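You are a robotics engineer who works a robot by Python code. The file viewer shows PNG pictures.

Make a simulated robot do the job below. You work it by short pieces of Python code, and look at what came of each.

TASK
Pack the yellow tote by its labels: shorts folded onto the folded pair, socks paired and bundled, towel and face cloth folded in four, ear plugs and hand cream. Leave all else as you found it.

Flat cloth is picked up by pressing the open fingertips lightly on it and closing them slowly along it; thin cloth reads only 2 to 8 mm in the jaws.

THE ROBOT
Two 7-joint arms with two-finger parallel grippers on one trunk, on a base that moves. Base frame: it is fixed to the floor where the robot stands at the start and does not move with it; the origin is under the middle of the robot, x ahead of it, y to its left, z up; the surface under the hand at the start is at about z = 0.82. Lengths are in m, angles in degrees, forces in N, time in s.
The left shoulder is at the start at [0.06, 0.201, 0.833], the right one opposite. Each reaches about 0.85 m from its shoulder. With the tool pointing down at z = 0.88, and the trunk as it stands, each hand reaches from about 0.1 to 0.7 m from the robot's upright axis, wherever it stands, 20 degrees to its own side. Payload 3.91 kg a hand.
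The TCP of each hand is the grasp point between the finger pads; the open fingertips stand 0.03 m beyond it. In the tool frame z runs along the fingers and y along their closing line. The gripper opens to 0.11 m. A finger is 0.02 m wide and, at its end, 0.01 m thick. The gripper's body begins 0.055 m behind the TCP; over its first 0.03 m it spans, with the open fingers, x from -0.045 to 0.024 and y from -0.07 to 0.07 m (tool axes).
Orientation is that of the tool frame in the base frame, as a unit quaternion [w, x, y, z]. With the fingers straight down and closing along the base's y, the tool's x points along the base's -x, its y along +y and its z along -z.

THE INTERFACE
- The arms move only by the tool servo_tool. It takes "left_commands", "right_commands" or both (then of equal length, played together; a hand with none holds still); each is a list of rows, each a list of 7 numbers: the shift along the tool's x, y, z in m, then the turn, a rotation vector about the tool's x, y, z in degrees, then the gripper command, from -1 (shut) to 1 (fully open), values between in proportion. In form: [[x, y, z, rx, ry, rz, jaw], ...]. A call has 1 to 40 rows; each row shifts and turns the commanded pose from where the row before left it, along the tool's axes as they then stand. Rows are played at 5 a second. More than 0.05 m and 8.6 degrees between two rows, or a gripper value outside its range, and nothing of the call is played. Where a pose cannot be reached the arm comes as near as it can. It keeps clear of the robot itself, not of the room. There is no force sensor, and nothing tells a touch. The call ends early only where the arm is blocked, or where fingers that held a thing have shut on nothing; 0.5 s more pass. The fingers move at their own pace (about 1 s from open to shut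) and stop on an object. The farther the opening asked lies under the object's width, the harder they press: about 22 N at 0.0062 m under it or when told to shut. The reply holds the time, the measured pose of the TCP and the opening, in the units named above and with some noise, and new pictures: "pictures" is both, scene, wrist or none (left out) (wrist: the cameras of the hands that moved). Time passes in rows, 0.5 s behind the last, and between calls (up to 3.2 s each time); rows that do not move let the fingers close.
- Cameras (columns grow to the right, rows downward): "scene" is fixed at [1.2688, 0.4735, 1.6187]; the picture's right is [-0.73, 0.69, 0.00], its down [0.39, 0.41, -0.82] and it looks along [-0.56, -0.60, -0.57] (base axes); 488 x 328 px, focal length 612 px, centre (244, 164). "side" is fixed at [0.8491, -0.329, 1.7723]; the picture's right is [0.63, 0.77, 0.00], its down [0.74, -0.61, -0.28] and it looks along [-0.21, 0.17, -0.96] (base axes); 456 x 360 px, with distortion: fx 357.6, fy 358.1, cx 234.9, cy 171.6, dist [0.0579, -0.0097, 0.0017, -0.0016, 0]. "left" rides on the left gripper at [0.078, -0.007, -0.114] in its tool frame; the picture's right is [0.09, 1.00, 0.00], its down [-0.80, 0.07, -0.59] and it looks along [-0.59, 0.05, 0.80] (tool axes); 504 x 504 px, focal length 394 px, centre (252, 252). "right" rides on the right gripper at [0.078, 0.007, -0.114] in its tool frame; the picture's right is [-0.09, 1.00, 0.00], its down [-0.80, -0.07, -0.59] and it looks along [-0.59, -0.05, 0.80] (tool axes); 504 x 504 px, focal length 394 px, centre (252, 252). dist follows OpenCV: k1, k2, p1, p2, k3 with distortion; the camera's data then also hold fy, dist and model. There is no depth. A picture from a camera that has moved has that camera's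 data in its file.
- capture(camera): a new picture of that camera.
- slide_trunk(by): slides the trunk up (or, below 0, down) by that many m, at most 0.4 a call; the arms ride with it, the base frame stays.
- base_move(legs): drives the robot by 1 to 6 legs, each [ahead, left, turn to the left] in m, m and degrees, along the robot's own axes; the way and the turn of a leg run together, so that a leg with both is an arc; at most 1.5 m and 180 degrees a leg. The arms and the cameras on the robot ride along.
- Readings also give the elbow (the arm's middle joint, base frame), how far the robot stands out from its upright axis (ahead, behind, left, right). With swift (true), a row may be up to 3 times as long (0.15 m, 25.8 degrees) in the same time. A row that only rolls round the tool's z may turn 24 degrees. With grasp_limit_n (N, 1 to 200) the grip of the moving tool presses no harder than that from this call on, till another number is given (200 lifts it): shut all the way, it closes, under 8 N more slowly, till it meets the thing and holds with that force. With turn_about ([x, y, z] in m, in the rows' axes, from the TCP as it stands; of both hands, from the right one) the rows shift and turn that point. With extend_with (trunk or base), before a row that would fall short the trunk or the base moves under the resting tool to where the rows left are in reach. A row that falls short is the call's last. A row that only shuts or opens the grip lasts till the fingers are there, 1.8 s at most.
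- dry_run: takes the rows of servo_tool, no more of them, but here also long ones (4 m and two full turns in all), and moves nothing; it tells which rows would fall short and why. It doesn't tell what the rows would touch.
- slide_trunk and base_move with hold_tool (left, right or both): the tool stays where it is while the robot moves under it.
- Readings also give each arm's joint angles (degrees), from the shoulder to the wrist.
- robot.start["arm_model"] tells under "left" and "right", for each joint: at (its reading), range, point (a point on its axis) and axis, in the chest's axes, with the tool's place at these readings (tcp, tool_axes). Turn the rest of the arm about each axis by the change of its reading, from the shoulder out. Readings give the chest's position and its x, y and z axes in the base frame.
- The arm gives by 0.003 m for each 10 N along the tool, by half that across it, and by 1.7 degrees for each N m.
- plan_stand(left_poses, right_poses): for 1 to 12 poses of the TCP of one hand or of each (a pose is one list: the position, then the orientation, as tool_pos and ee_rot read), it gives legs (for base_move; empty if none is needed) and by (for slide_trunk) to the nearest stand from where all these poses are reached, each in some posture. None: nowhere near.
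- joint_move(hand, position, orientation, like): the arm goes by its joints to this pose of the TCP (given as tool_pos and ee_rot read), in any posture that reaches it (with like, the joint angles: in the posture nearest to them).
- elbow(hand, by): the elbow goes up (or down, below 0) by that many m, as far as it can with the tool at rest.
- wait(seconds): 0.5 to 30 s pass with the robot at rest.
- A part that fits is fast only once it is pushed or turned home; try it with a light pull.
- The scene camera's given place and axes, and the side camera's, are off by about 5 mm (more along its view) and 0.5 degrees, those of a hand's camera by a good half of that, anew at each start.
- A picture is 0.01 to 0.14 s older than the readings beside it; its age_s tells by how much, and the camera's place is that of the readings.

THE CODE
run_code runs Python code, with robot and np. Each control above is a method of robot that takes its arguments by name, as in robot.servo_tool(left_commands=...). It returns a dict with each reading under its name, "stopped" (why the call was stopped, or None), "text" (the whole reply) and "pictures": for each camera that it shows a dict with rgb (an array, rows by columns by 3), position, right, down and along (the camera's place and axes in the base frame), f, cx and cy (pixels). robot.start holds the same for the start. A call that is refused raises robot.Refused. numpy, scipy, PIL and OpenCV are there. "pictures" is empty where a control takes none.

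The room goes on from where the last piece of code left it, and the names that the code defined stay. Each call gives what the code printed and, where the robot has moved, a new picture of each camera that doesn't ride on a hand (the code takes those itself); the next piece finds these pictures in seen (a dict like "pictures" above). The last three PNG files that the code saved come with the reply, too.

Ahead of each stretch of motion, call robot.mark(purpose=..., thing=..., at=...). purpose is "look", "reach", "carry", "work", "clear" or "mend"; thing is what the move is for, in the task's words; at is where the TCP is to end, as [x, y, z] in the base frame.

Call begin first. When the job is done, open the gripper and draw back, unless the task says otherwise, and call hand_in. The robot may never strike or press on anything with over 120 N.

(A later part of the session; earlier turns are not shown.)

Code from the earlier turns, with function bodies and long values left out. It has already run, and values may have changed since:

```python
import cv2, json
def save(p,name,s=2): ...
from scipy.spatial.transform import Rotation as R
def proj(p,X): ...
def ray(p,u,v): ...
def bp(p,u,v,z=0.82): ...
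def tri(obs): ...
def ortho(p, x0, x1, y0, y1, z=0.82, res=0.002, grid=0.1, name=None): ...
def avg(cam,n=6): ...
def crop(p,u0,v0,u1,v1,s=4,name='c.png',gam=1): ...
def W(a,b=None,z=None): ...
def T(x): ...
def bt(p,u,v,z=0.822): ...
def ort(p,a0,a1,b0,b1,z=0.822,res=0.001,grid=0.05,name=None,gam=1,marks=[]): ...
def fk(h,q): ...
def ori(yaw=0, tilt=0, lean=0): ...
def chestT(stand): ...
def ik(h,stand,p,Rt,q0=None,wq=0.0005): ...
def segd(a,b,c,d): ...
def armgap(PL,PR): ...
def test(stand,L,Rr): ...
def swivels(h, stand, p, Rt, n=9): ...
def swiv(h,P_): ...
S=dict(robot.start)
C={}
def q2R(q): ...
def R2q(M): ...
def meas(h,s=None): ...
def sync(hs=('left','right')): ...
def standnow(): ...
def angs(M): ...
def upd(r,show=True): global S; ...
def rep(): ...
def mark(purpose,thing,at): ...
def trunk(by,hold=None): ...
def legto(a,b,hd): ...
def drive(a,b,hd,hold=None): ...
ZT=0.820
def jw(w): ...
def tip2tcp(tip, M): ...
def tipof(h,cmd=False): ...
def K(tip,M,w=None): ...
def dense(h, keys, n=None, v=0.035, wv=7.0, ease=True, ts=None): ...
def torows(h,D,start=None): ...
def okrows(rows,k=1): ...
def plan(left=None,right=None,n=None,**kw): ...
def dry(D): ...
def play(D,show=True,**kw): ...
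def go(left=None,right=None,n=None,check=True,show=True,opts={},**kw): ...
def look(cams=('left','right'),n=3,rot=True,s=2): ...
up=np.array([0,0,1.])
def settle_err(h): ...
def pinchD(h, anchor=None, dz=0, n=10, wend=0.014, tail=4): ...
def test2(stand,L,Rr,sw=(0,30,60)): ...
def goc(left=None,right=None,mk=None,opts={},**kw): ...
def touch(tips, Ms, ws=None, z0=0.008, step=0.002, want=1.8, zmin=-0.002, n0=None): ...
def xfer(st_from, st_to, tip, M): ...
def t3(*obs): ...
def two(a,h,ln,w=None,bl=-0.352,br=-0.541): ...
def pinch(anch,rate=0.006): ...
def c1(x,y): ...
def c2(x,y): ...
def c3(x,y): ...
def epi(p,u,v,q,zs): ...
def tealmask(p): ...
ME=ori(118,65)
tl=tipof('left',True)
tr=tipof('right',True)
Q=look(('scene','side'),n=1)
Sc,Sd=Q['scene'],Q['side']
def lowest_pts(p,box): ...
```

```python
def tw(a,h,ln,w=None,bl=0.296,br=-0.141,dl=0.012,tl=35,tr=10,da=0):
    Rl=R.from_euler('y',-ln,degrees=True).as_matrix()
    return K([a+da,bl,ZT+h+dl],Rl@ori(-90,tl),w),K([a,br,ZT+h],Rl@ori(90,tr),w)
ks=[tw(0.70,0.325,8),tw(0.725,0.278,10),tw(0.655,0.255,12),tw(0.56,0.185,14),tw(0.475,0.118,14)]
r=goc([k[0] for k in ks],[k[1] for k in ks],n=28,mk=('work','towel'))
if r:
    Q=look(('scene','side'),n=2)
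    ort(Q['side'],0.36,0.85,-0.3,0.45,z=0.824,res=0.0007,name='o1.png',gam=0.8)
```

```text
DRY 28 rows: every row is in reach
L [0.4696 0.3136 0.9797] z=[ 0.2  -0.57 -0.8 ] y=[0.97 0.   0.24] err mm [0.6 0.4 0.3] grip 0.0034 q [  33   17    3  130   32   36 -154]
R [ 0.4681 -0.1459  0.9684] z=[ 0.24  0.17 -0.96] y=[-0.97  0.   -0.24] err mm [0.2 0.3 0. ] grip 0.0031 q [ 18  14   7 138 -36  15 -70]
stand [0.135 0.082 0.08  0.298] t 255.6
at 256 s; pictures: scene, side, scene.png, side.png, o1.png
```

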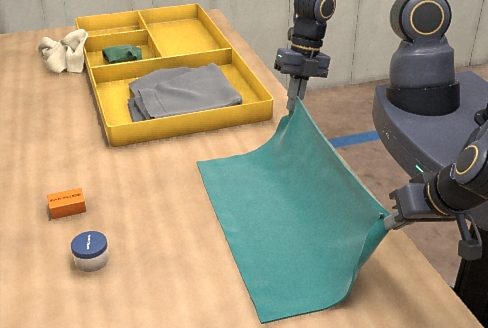

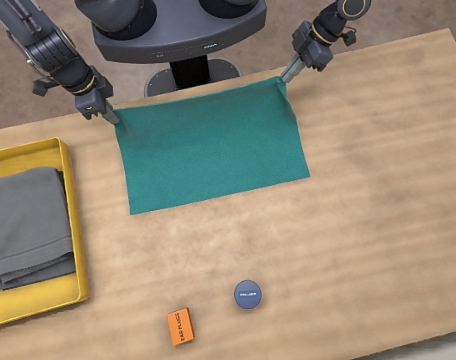

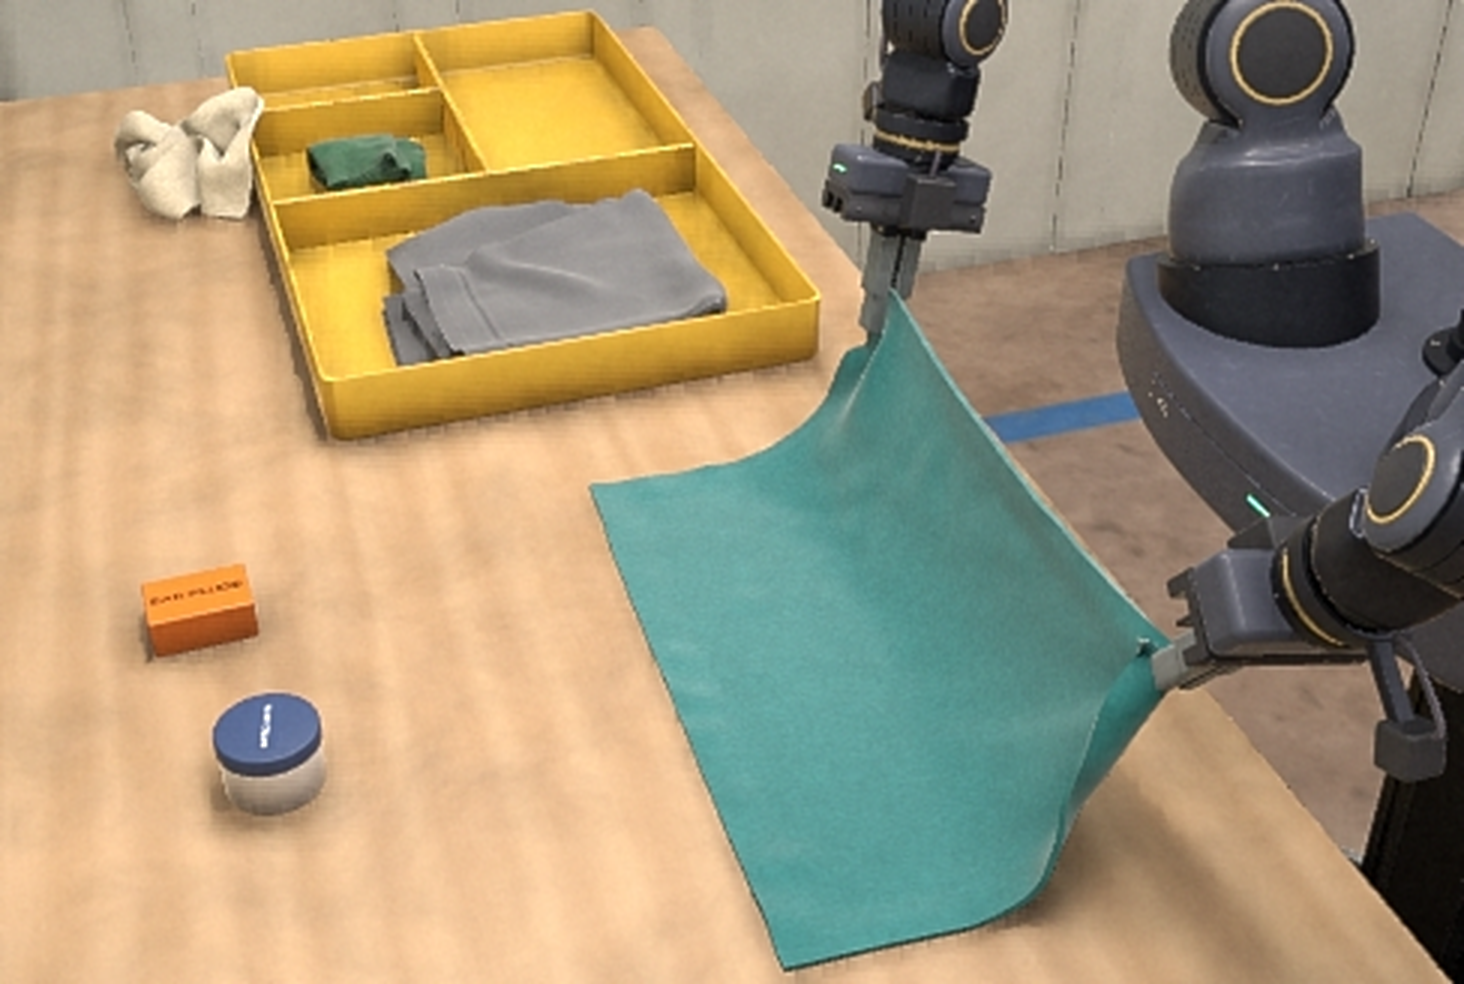

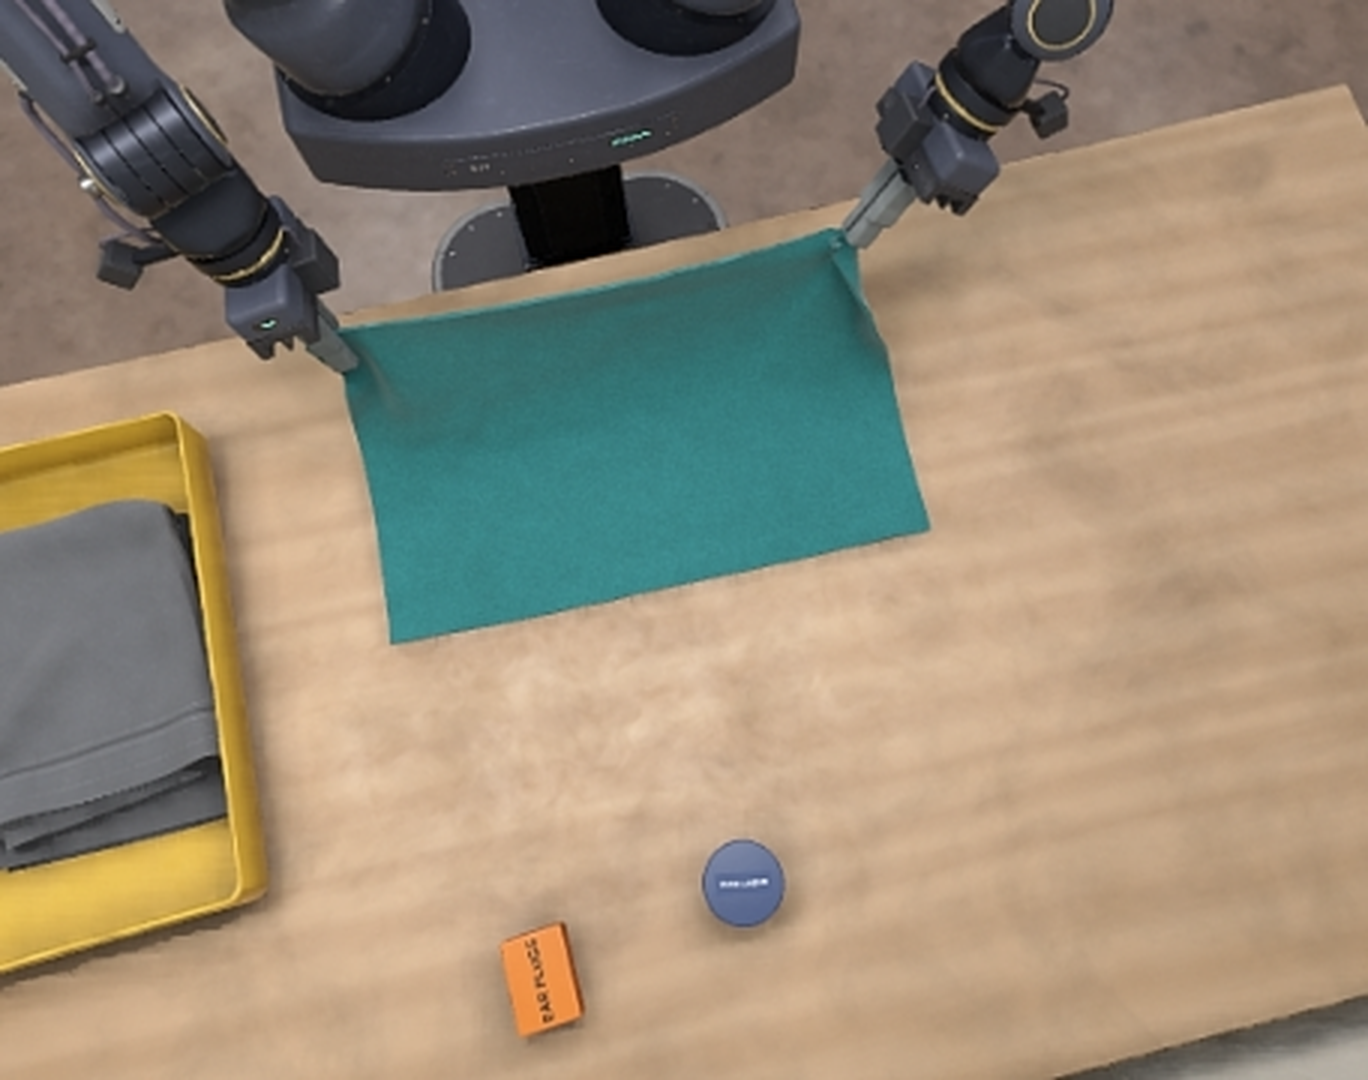

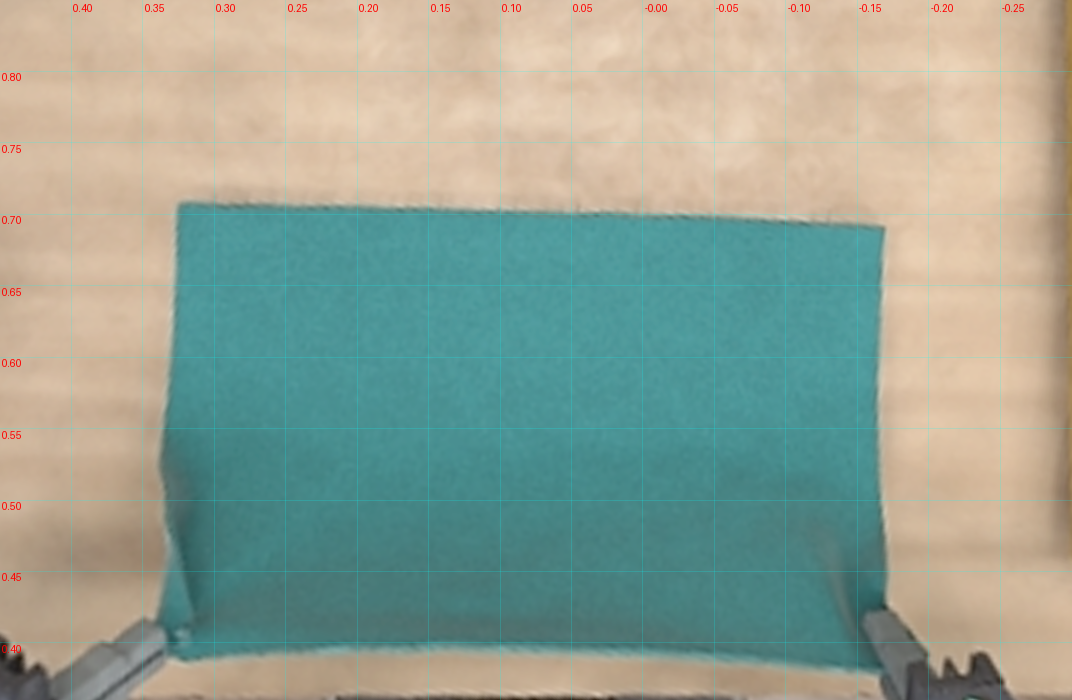

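```python
Q.update(look(('left','right'),n=2))
crop(Q['side'],250,55,320,135,10,'c.png',0.7)
```

```text
at 256 s; pictures: left.png, right.png, c.png
```

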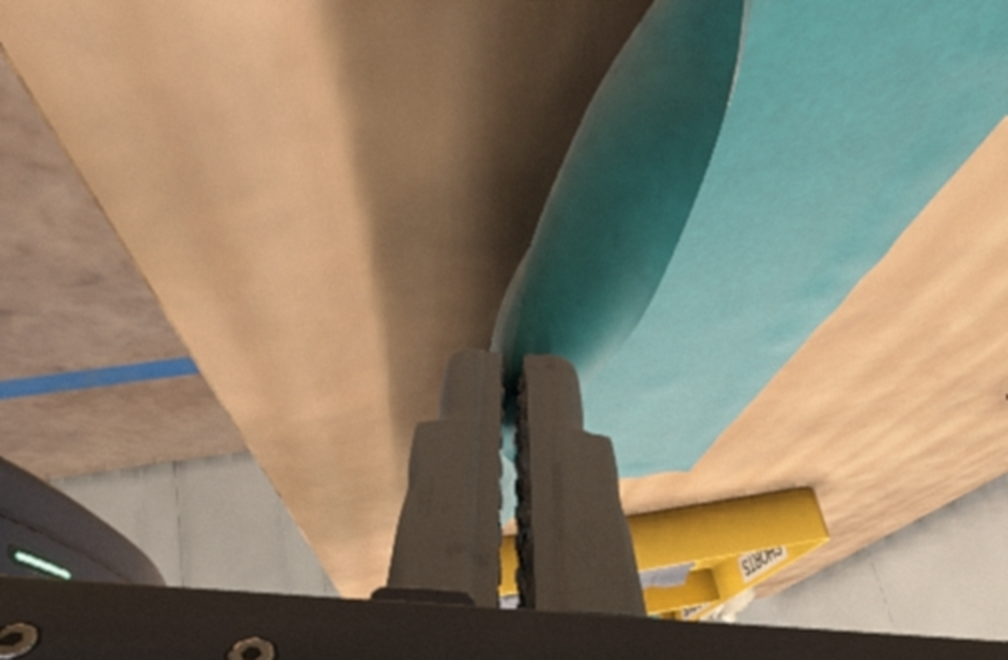

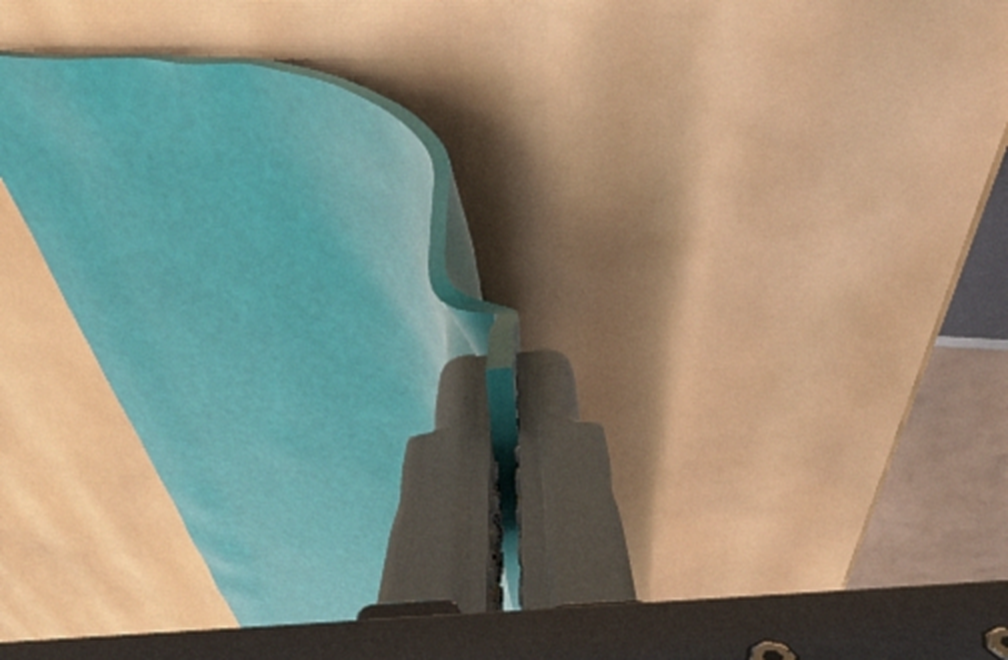

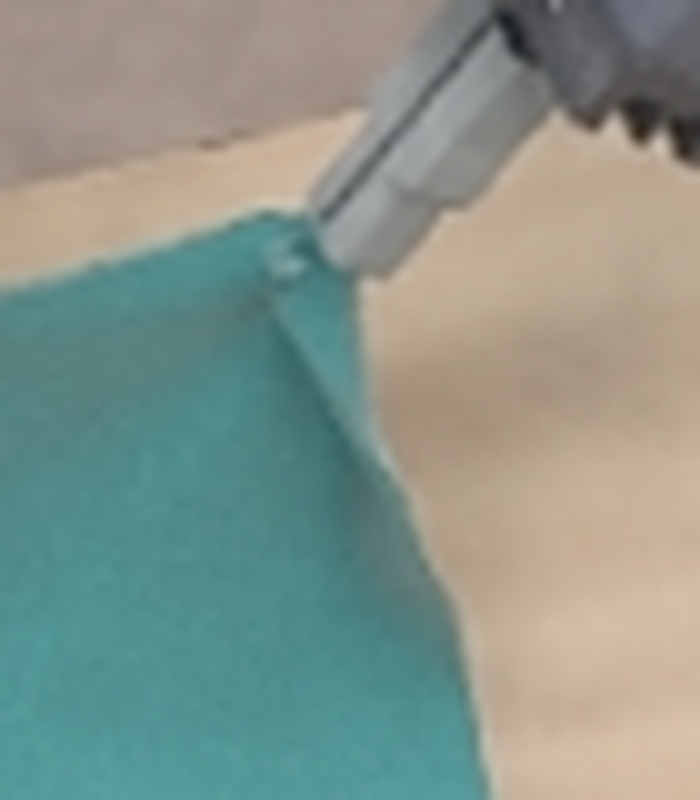

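```python
ks=[tw(0.492,0.118,8,None,0.289,-0.142,0.012,da=0.004),tw(0.545,0.115,-3,None,0.286,-0.145,0.012,da=0.012),tw(0.605,0.082,-16,None,0.283,-0.148,0.012,da=0.022),tw(0.652,0.032,-26,None,0.281,-0.150,0.008,da=0.030)]
r=goc([k[0] for k in ks],[k[1] for k in ks],n=18,mk=('work','towel'))
if r:
    Q=look(('left','scene','side'),n=2)
    ort(Q['side'],0.42,0.85,-0.3,0.45,z=0.826,res=0.0007,name='side.png',gam=0.8)
```

```text
DRY 18 rows: every row is in reach
L [0.6938 0.299  0.8872] z=[-0.36 -0.57 -0.74] y=[ 0.9   0.   -0.44] err mm [ 1.   0.8 -0. ] grip 0.0031 q [  12   71   -8   49   17   87 -100]
R [ 0.6661 -0.1562  0.8804] z=[-0.43  0.17 -0.89] y=[-0.9   0.    0.44] err mm [ 1.2 -1.   0.3] grip 0.0031 q [ 14  66  10  60 -21  80 -82]
stand [0.135 0.082 0.08  0.299] t 259.6
at 260 s; pictures: scene, side, left.png, scene.png, side.png
```

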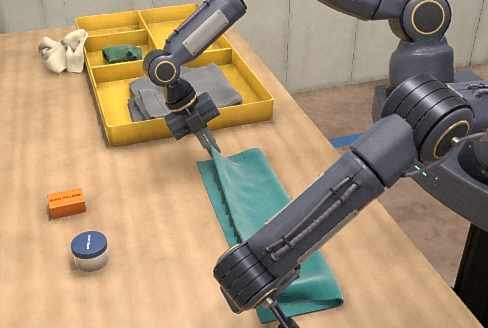

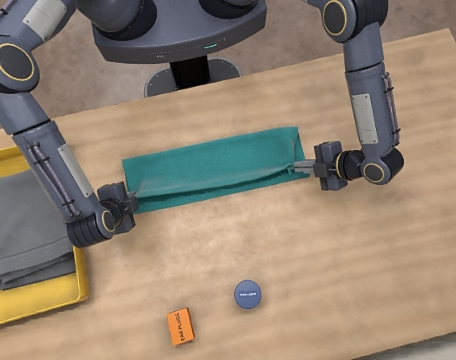

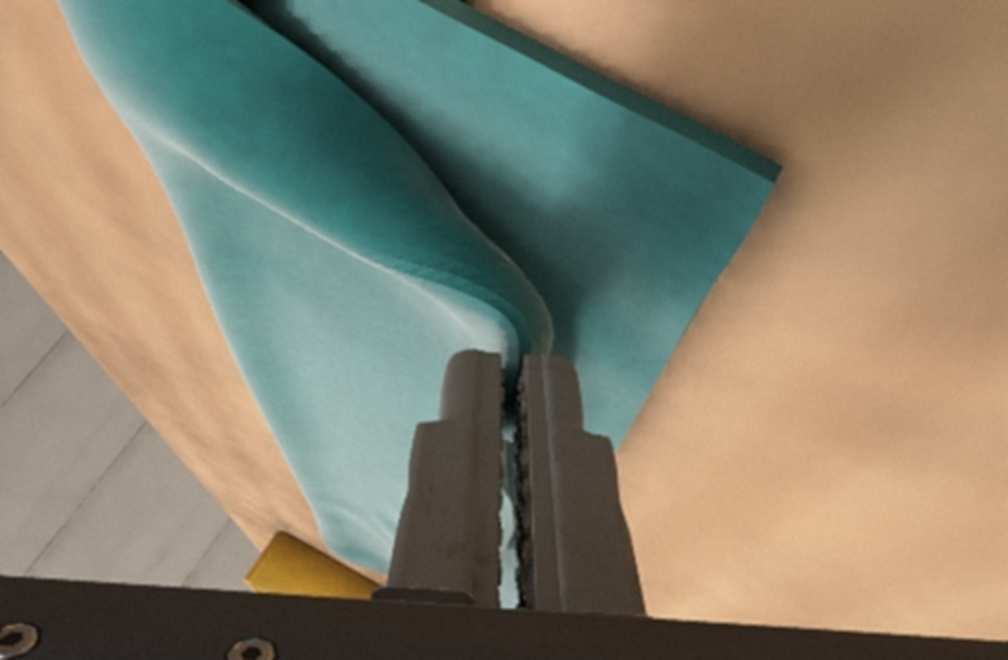

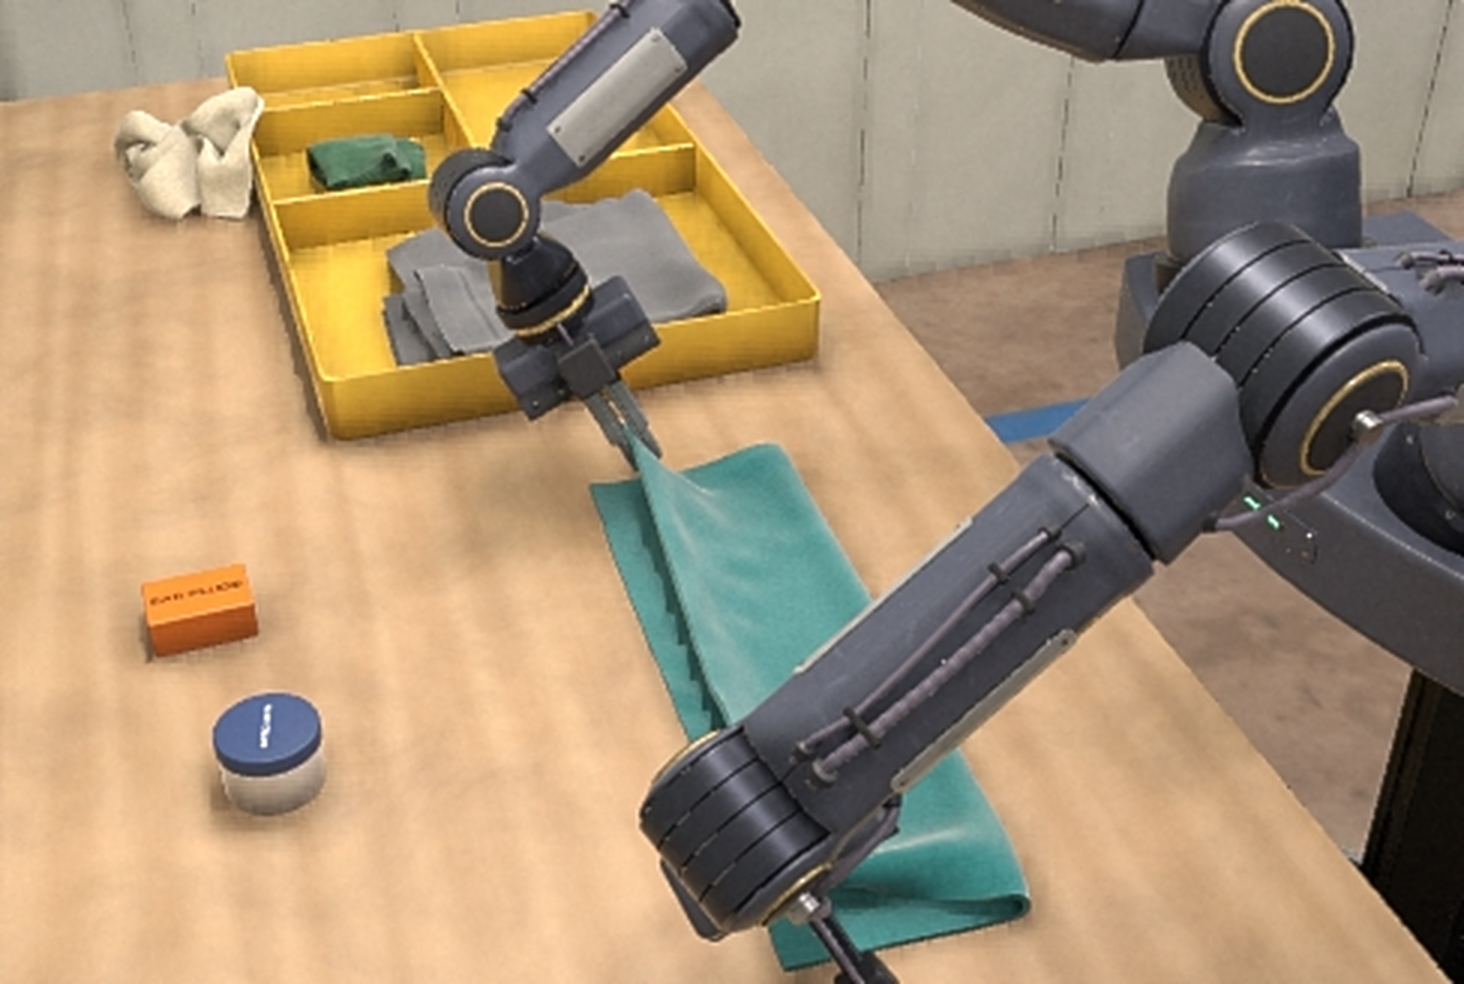

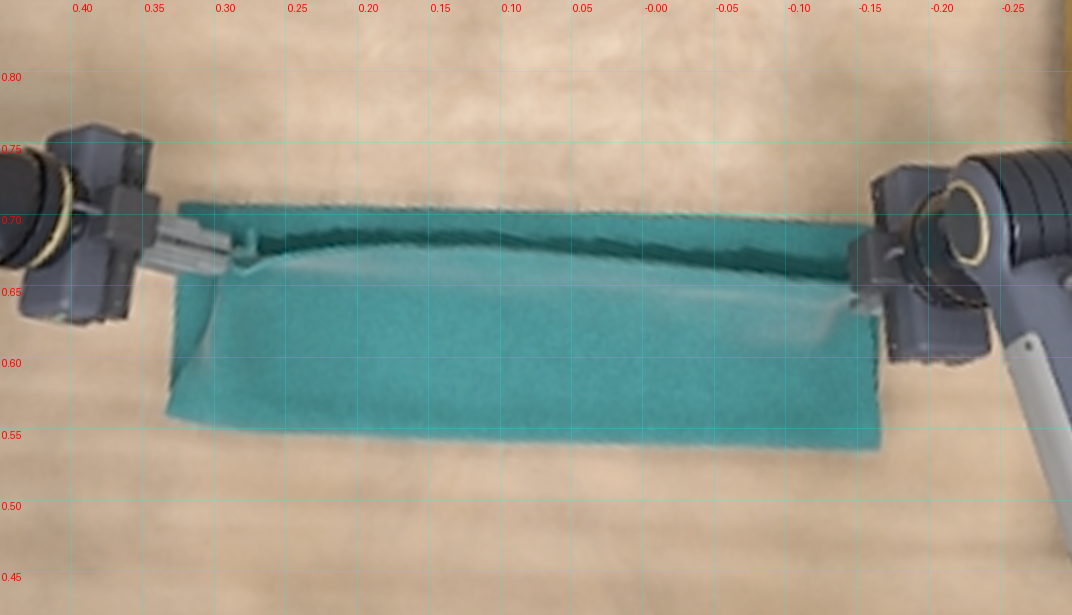

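```python
k1=tw(0.662,0.03,-26,None,0.283,-0.150,0.012,da=0.024); k2=tw(0.662,0.03,-26,0.04,0.283,-0.150,0.012,da=0.024)
def back(k,d,dz=0,w=None): return (k[0]-k[1][:,2]*d+up*dz,k[1],w)
go([k1[0]],[k1[1]],n=2,show=False)
r=goc([k2[0],back(k2[0],0.06,0.02,0.05)],[k2[1],back(k2[1],0.06,0.02,0.05)],n=9,ts=[0.5,1],mk=('clear','towel'))
if r:
    Q=look(('left','scene','side'),n=2)
    ort(Q['side'],0.42,0.85,-0.3,0.45,z=0.828,res=0.0007,name='side.png',gam=0.8)
```

```text
DRY 9 rows: every row is in reach
L [0.7196 0.3351 0.9535] z=[-0.36 -0.57 -0.74] y=[ 0.9  -0.   -0.44] err mm [1.3 0.5 0.1] grip 0.0491 q [ 14  70  -8  35  16 101 -96]
R [ 0.7013 -0.1668  0.9518] z=[-0.43  0.17 -0.88] y=[-0.9  -0.    0.44] err mm [ 0.5 -1.1  0.6] grip 0.0491 q [ 11  65  11  47 -20  94 -84]
stand [0.135 0.082 0.08  0.299] t 263.9
at 264 s; pictures: scene, side, left.png, scene.png, side.png
```

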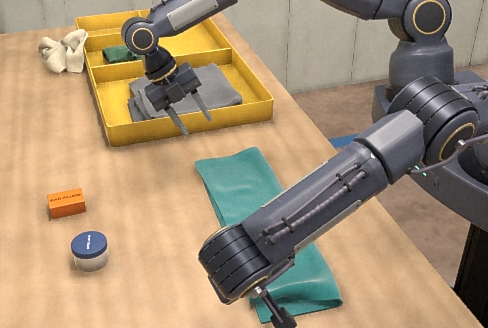

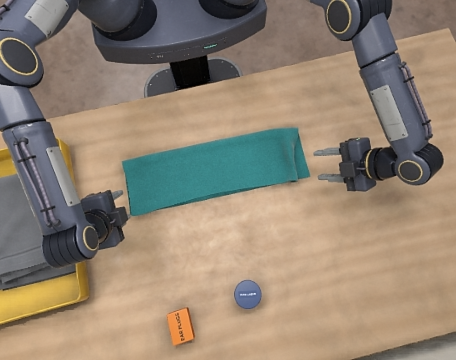

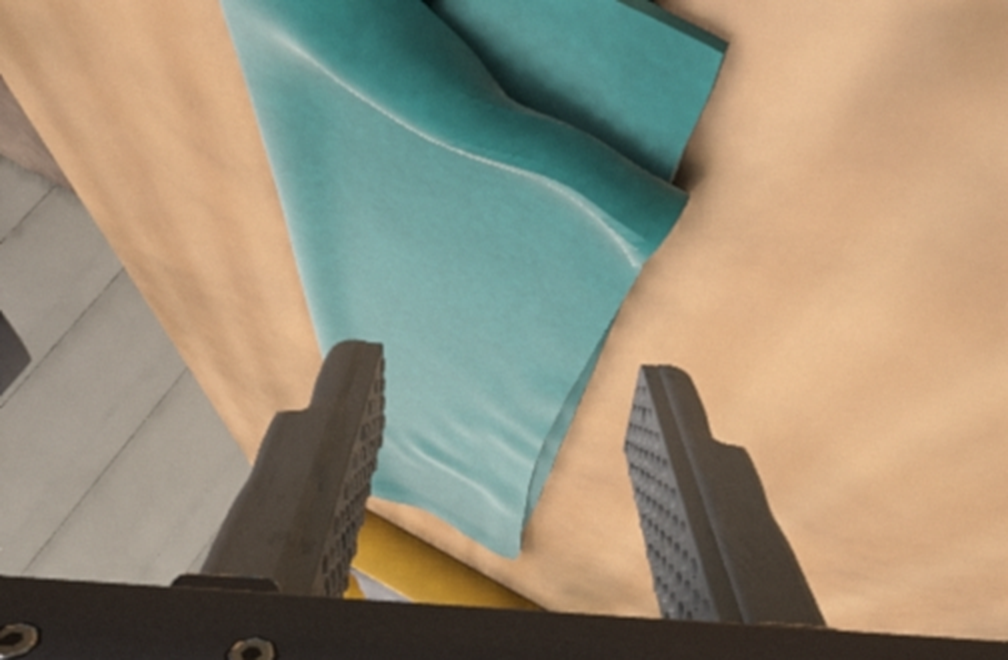

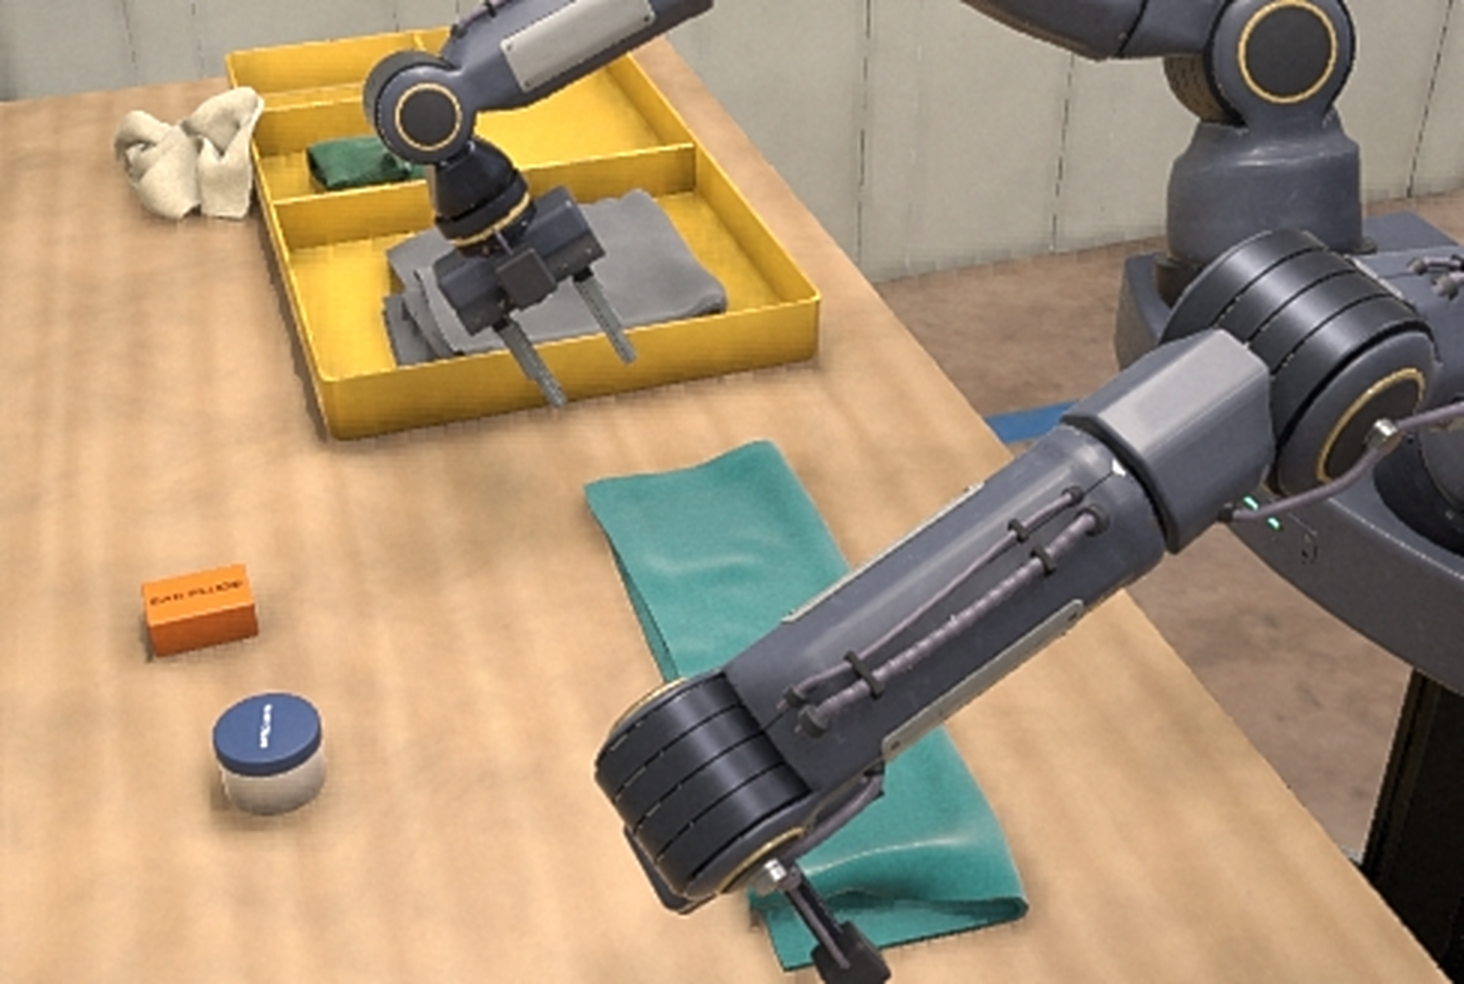

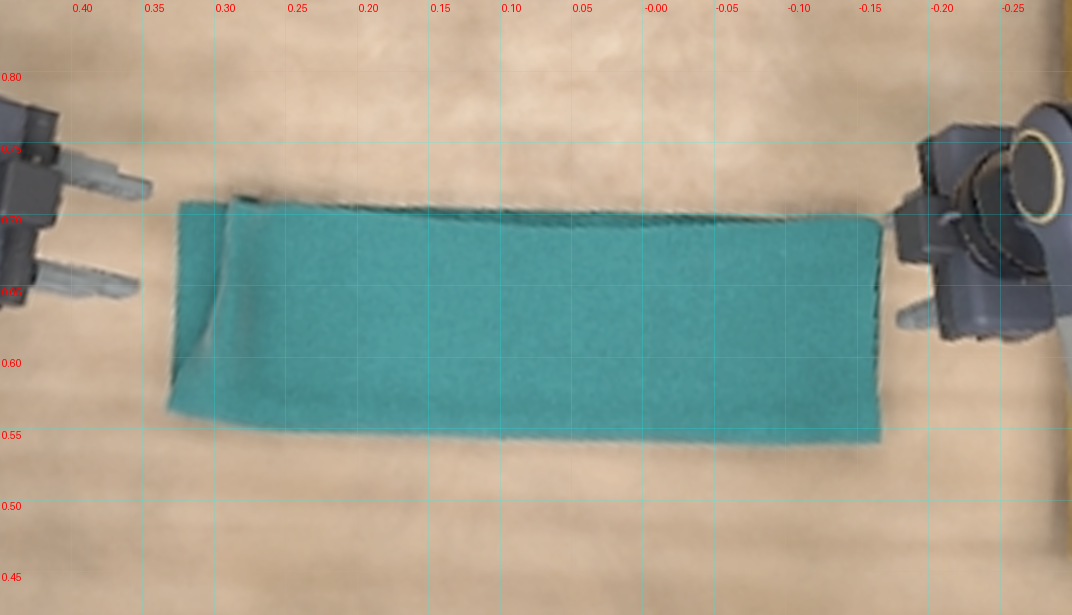

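```python
import inspect
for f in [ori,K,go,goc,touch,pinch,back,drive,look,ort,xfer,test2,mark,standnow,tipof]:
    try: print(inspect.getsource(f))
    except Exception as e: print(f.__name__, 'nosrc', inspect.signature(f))
P=look(['side','scene'],4)
ort(P['side'],0.40,1.15,-0.45,0.55,ZT+0.005,0.001,'top.png',1.0)
```

```text
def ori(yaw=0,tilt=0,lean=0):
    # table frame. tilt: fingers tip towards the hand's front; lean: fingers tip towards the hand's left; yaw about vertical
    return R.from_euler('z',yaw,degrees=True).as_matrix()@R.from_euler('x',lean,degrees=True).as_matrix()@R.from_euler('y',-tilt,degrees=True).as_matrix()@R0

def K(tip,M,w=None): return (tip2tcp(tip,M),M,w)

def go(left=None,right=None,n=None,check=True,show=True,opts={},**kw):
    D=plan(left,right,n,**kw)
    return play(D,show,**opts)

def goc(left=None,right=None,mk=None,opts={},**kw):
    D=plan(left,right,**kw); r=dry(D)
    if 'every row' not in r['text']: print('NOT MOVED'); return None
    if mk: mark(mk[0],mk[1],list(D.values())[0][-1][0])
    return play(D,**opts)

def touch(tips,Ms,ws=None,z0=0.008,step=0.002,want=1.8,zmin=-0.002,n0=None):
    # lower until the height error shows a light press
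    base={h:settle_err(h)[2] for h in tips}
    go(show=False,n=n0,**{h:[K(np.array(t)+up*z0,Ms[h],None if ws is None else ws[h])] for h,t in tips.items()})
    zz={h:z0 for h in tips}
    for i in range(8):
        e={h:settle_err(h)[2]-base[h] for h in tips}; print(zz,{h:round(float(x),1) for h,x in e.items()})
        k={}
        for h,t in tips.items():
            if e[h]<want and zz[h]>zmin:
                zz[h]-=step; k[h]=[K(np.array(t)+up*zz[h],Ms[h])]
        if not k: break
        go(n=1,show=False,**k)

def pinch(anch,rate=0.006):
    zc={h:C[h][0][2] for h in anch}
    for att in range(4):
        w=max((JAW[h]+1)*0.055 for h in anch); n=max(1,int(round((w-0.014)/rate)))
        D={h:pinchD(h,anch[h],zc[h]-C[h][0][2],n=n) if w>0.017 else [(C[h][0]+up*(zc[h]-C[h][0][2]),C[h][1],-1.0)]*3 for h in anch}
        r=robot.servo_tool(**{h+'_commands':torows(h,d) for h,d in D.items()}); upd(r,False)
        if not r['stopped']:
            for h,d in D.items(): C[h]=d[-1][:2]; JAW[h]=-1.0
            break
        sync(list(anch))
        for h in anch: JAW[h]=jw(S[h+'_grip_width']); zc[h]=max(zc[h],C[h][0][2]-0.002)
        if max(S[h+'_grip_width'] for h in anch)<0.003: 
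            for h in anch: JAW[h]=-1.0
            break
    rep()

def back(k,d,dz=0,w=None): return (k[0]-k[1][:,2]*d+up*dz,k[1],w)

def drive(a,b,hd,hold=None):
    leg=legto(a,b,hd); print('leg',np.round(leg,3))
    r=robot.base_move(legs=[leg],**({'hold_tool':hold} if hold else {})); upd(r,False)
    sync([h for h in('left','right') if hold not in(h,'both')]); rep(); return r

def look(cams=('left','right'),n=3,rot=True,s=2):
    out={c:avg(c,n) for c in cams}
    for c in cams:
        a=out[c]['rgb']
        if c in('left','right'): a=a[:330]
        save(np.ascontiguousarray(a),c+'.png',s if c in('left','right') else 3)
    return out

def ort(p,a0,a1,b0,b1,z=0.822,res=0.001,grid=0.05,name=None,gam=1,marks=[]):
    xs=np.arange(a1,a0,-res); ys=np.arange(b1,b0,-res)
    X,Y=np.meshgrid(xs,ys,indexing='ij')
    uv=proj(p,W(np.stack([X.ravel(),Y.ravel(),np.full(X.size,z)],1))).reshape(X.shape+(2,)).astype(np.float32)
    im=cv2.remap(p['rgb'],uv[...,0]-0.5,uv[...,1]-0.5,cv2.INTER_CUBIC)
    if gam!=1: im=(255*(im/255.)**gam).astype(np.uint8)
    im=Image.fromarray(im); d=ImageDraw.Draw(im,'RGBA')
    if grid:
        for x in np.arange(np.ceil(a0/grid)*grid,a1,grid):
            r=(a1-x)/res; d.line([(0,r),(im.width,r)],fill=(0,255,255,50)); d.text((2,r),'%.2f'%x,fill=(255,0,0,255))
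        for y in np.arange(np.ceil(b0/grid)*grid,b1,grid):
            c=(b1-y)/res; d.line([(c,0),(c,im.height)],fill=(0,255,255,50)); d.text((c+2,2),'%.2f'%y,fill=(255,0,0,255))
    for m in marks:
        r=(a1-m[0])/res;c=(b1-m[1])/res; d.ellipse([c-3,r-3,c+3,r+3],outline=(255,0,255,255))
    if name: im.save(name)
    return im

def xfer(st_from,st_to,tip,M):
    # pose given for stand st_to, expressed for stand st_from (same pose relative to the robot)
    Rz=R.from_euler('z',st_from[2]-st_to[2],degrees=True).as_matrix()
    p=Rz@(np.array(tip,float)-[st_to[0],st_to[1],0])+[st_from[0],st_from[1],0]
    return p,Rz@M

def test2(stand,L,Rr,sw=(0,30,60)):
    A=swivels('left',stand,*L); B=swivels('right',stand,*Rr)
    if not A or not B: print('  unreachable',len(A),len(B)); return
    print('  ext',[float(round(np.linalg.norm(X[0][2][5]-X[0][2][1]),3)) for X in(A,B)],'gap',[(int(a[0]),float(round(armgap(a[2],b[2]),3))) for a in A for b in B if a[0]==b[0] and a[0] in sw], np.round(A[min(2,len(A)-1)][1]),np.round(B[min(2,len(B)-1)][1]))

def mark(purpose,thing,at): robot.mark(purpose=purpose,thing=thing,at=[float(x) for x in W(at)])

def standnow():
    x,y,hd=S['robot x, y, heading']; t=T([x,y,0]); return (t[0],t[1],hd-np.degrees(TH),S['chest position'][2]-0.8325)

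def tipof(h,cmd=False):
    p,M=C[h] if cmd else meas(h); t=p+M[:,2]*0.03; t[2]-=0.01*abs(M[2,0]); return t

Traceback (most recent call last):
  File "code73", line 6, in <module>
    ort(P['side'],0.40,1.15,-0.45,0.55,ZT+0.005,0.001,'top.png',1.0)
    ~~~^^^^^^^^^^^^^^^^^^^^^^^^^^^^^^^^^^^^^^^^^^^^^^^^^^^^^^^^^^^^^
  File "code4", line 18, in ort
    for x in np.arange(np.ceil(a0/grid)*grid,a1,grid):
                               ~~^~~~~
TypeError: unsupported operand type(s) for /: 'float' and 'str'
at 264 s; pictures: side.png, scene.png
```

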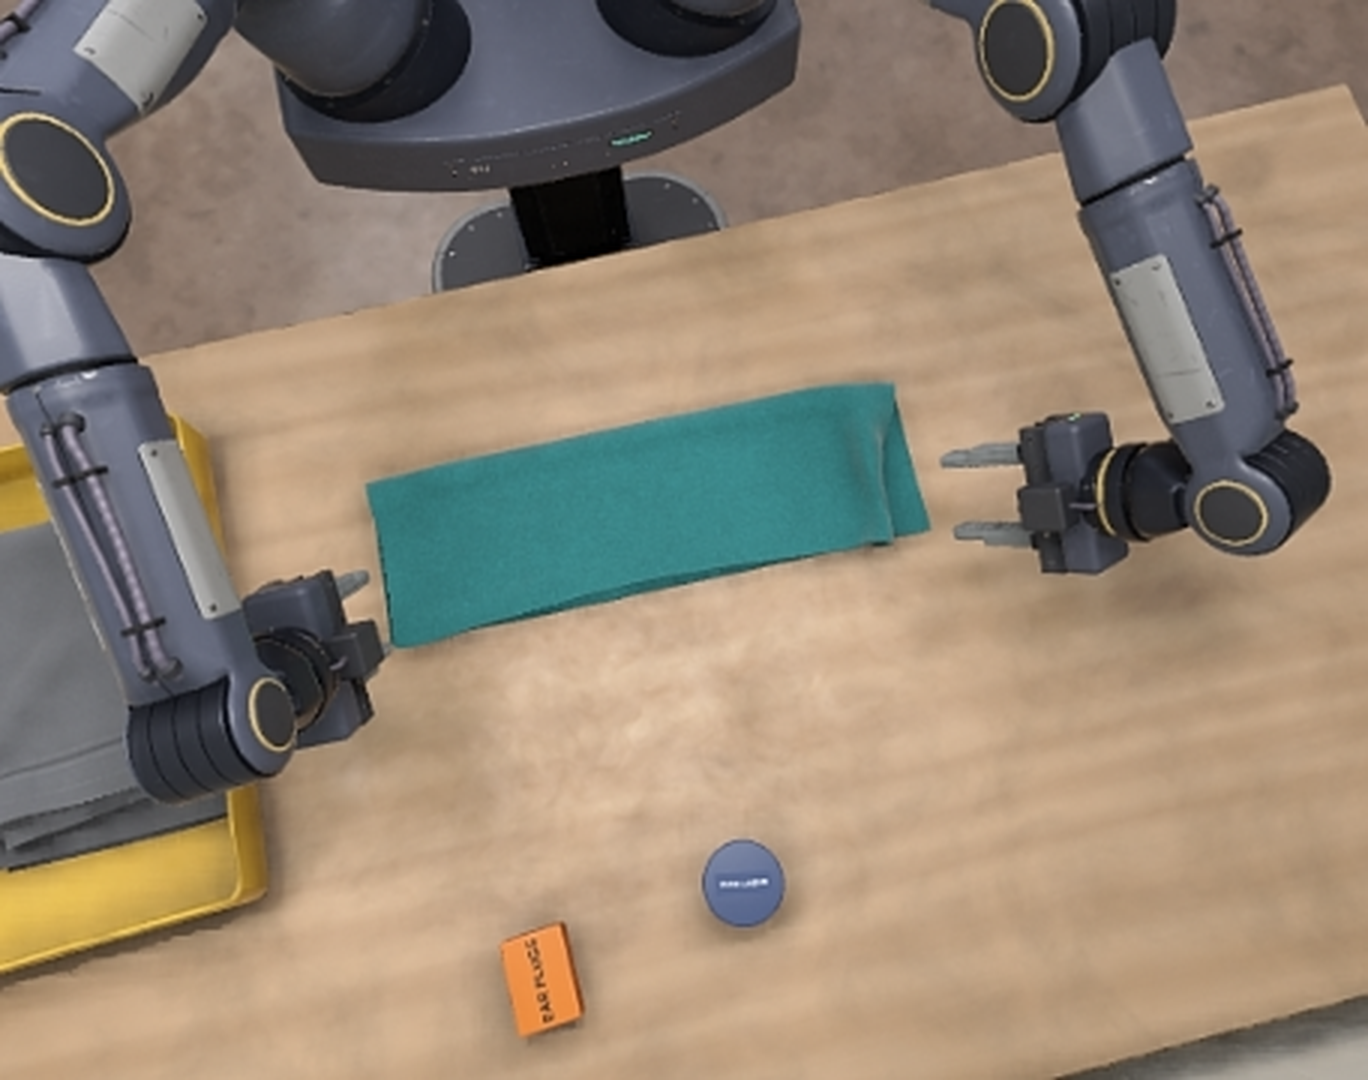

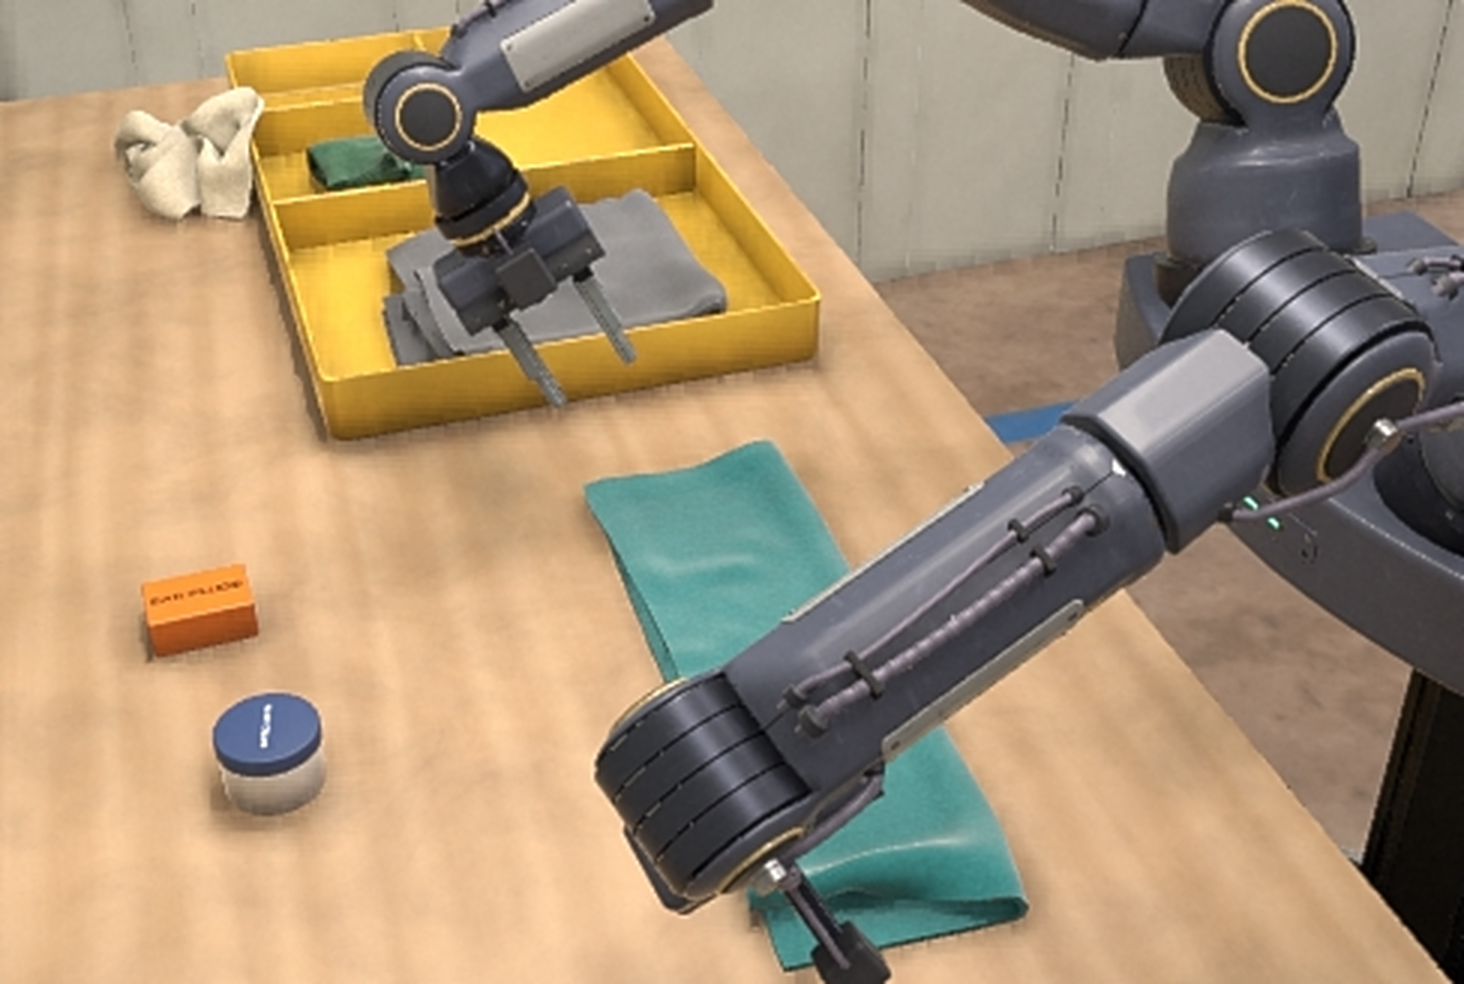

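```python
ort(P['side'],0.40,0.85,-0.35,0.45,z=ZT+0.005,res=0.0007,name='top.png')
crop(P['scene'],230,270,360,328,8,'c1.png')
```

```text
at 264 s; pictures: top.png, c1.png
```

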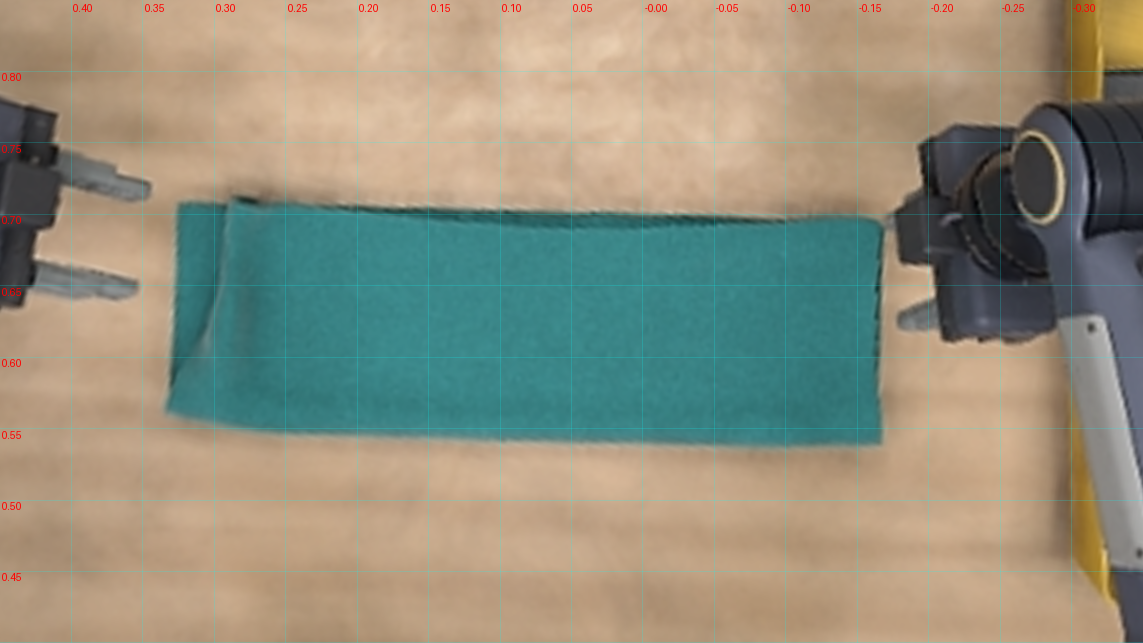

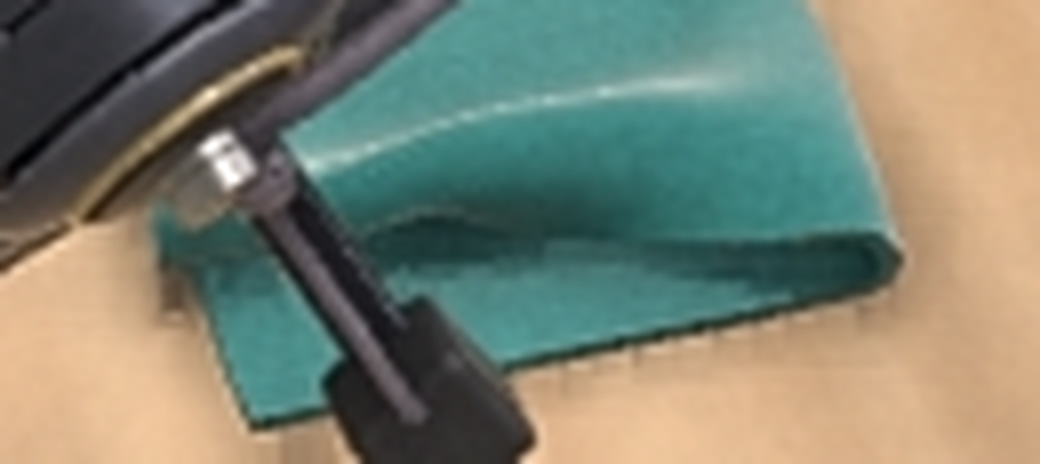

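```python
Mt=ori(-1,0,0); ct=np.array([0.620,0.079,ZT])
D=plan(right=[K([0.66,-0.04,0.93],ori(42,4,-10) if False else R.from_matrix(np.stack([C['right'][1],Mt])).mean().as_matrix(),0.065),K(ct+up*0.035,Mt,0.08)])
r=dry(D)
for d in D['right']: print(np.round(d[0],3),np.round(angs(d[1])),round(float(d[2]),2))
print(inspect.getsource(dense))
```

```text
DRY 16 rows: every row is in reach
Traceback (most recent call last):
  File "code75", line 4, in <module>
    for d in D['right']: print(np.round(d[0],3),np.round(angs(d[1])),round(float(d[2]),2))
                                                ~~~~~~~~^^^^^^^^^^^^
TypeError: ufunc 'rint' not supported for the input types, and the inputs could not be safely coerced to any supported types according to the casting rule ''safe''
at 264 s; pictures: scene, side
```

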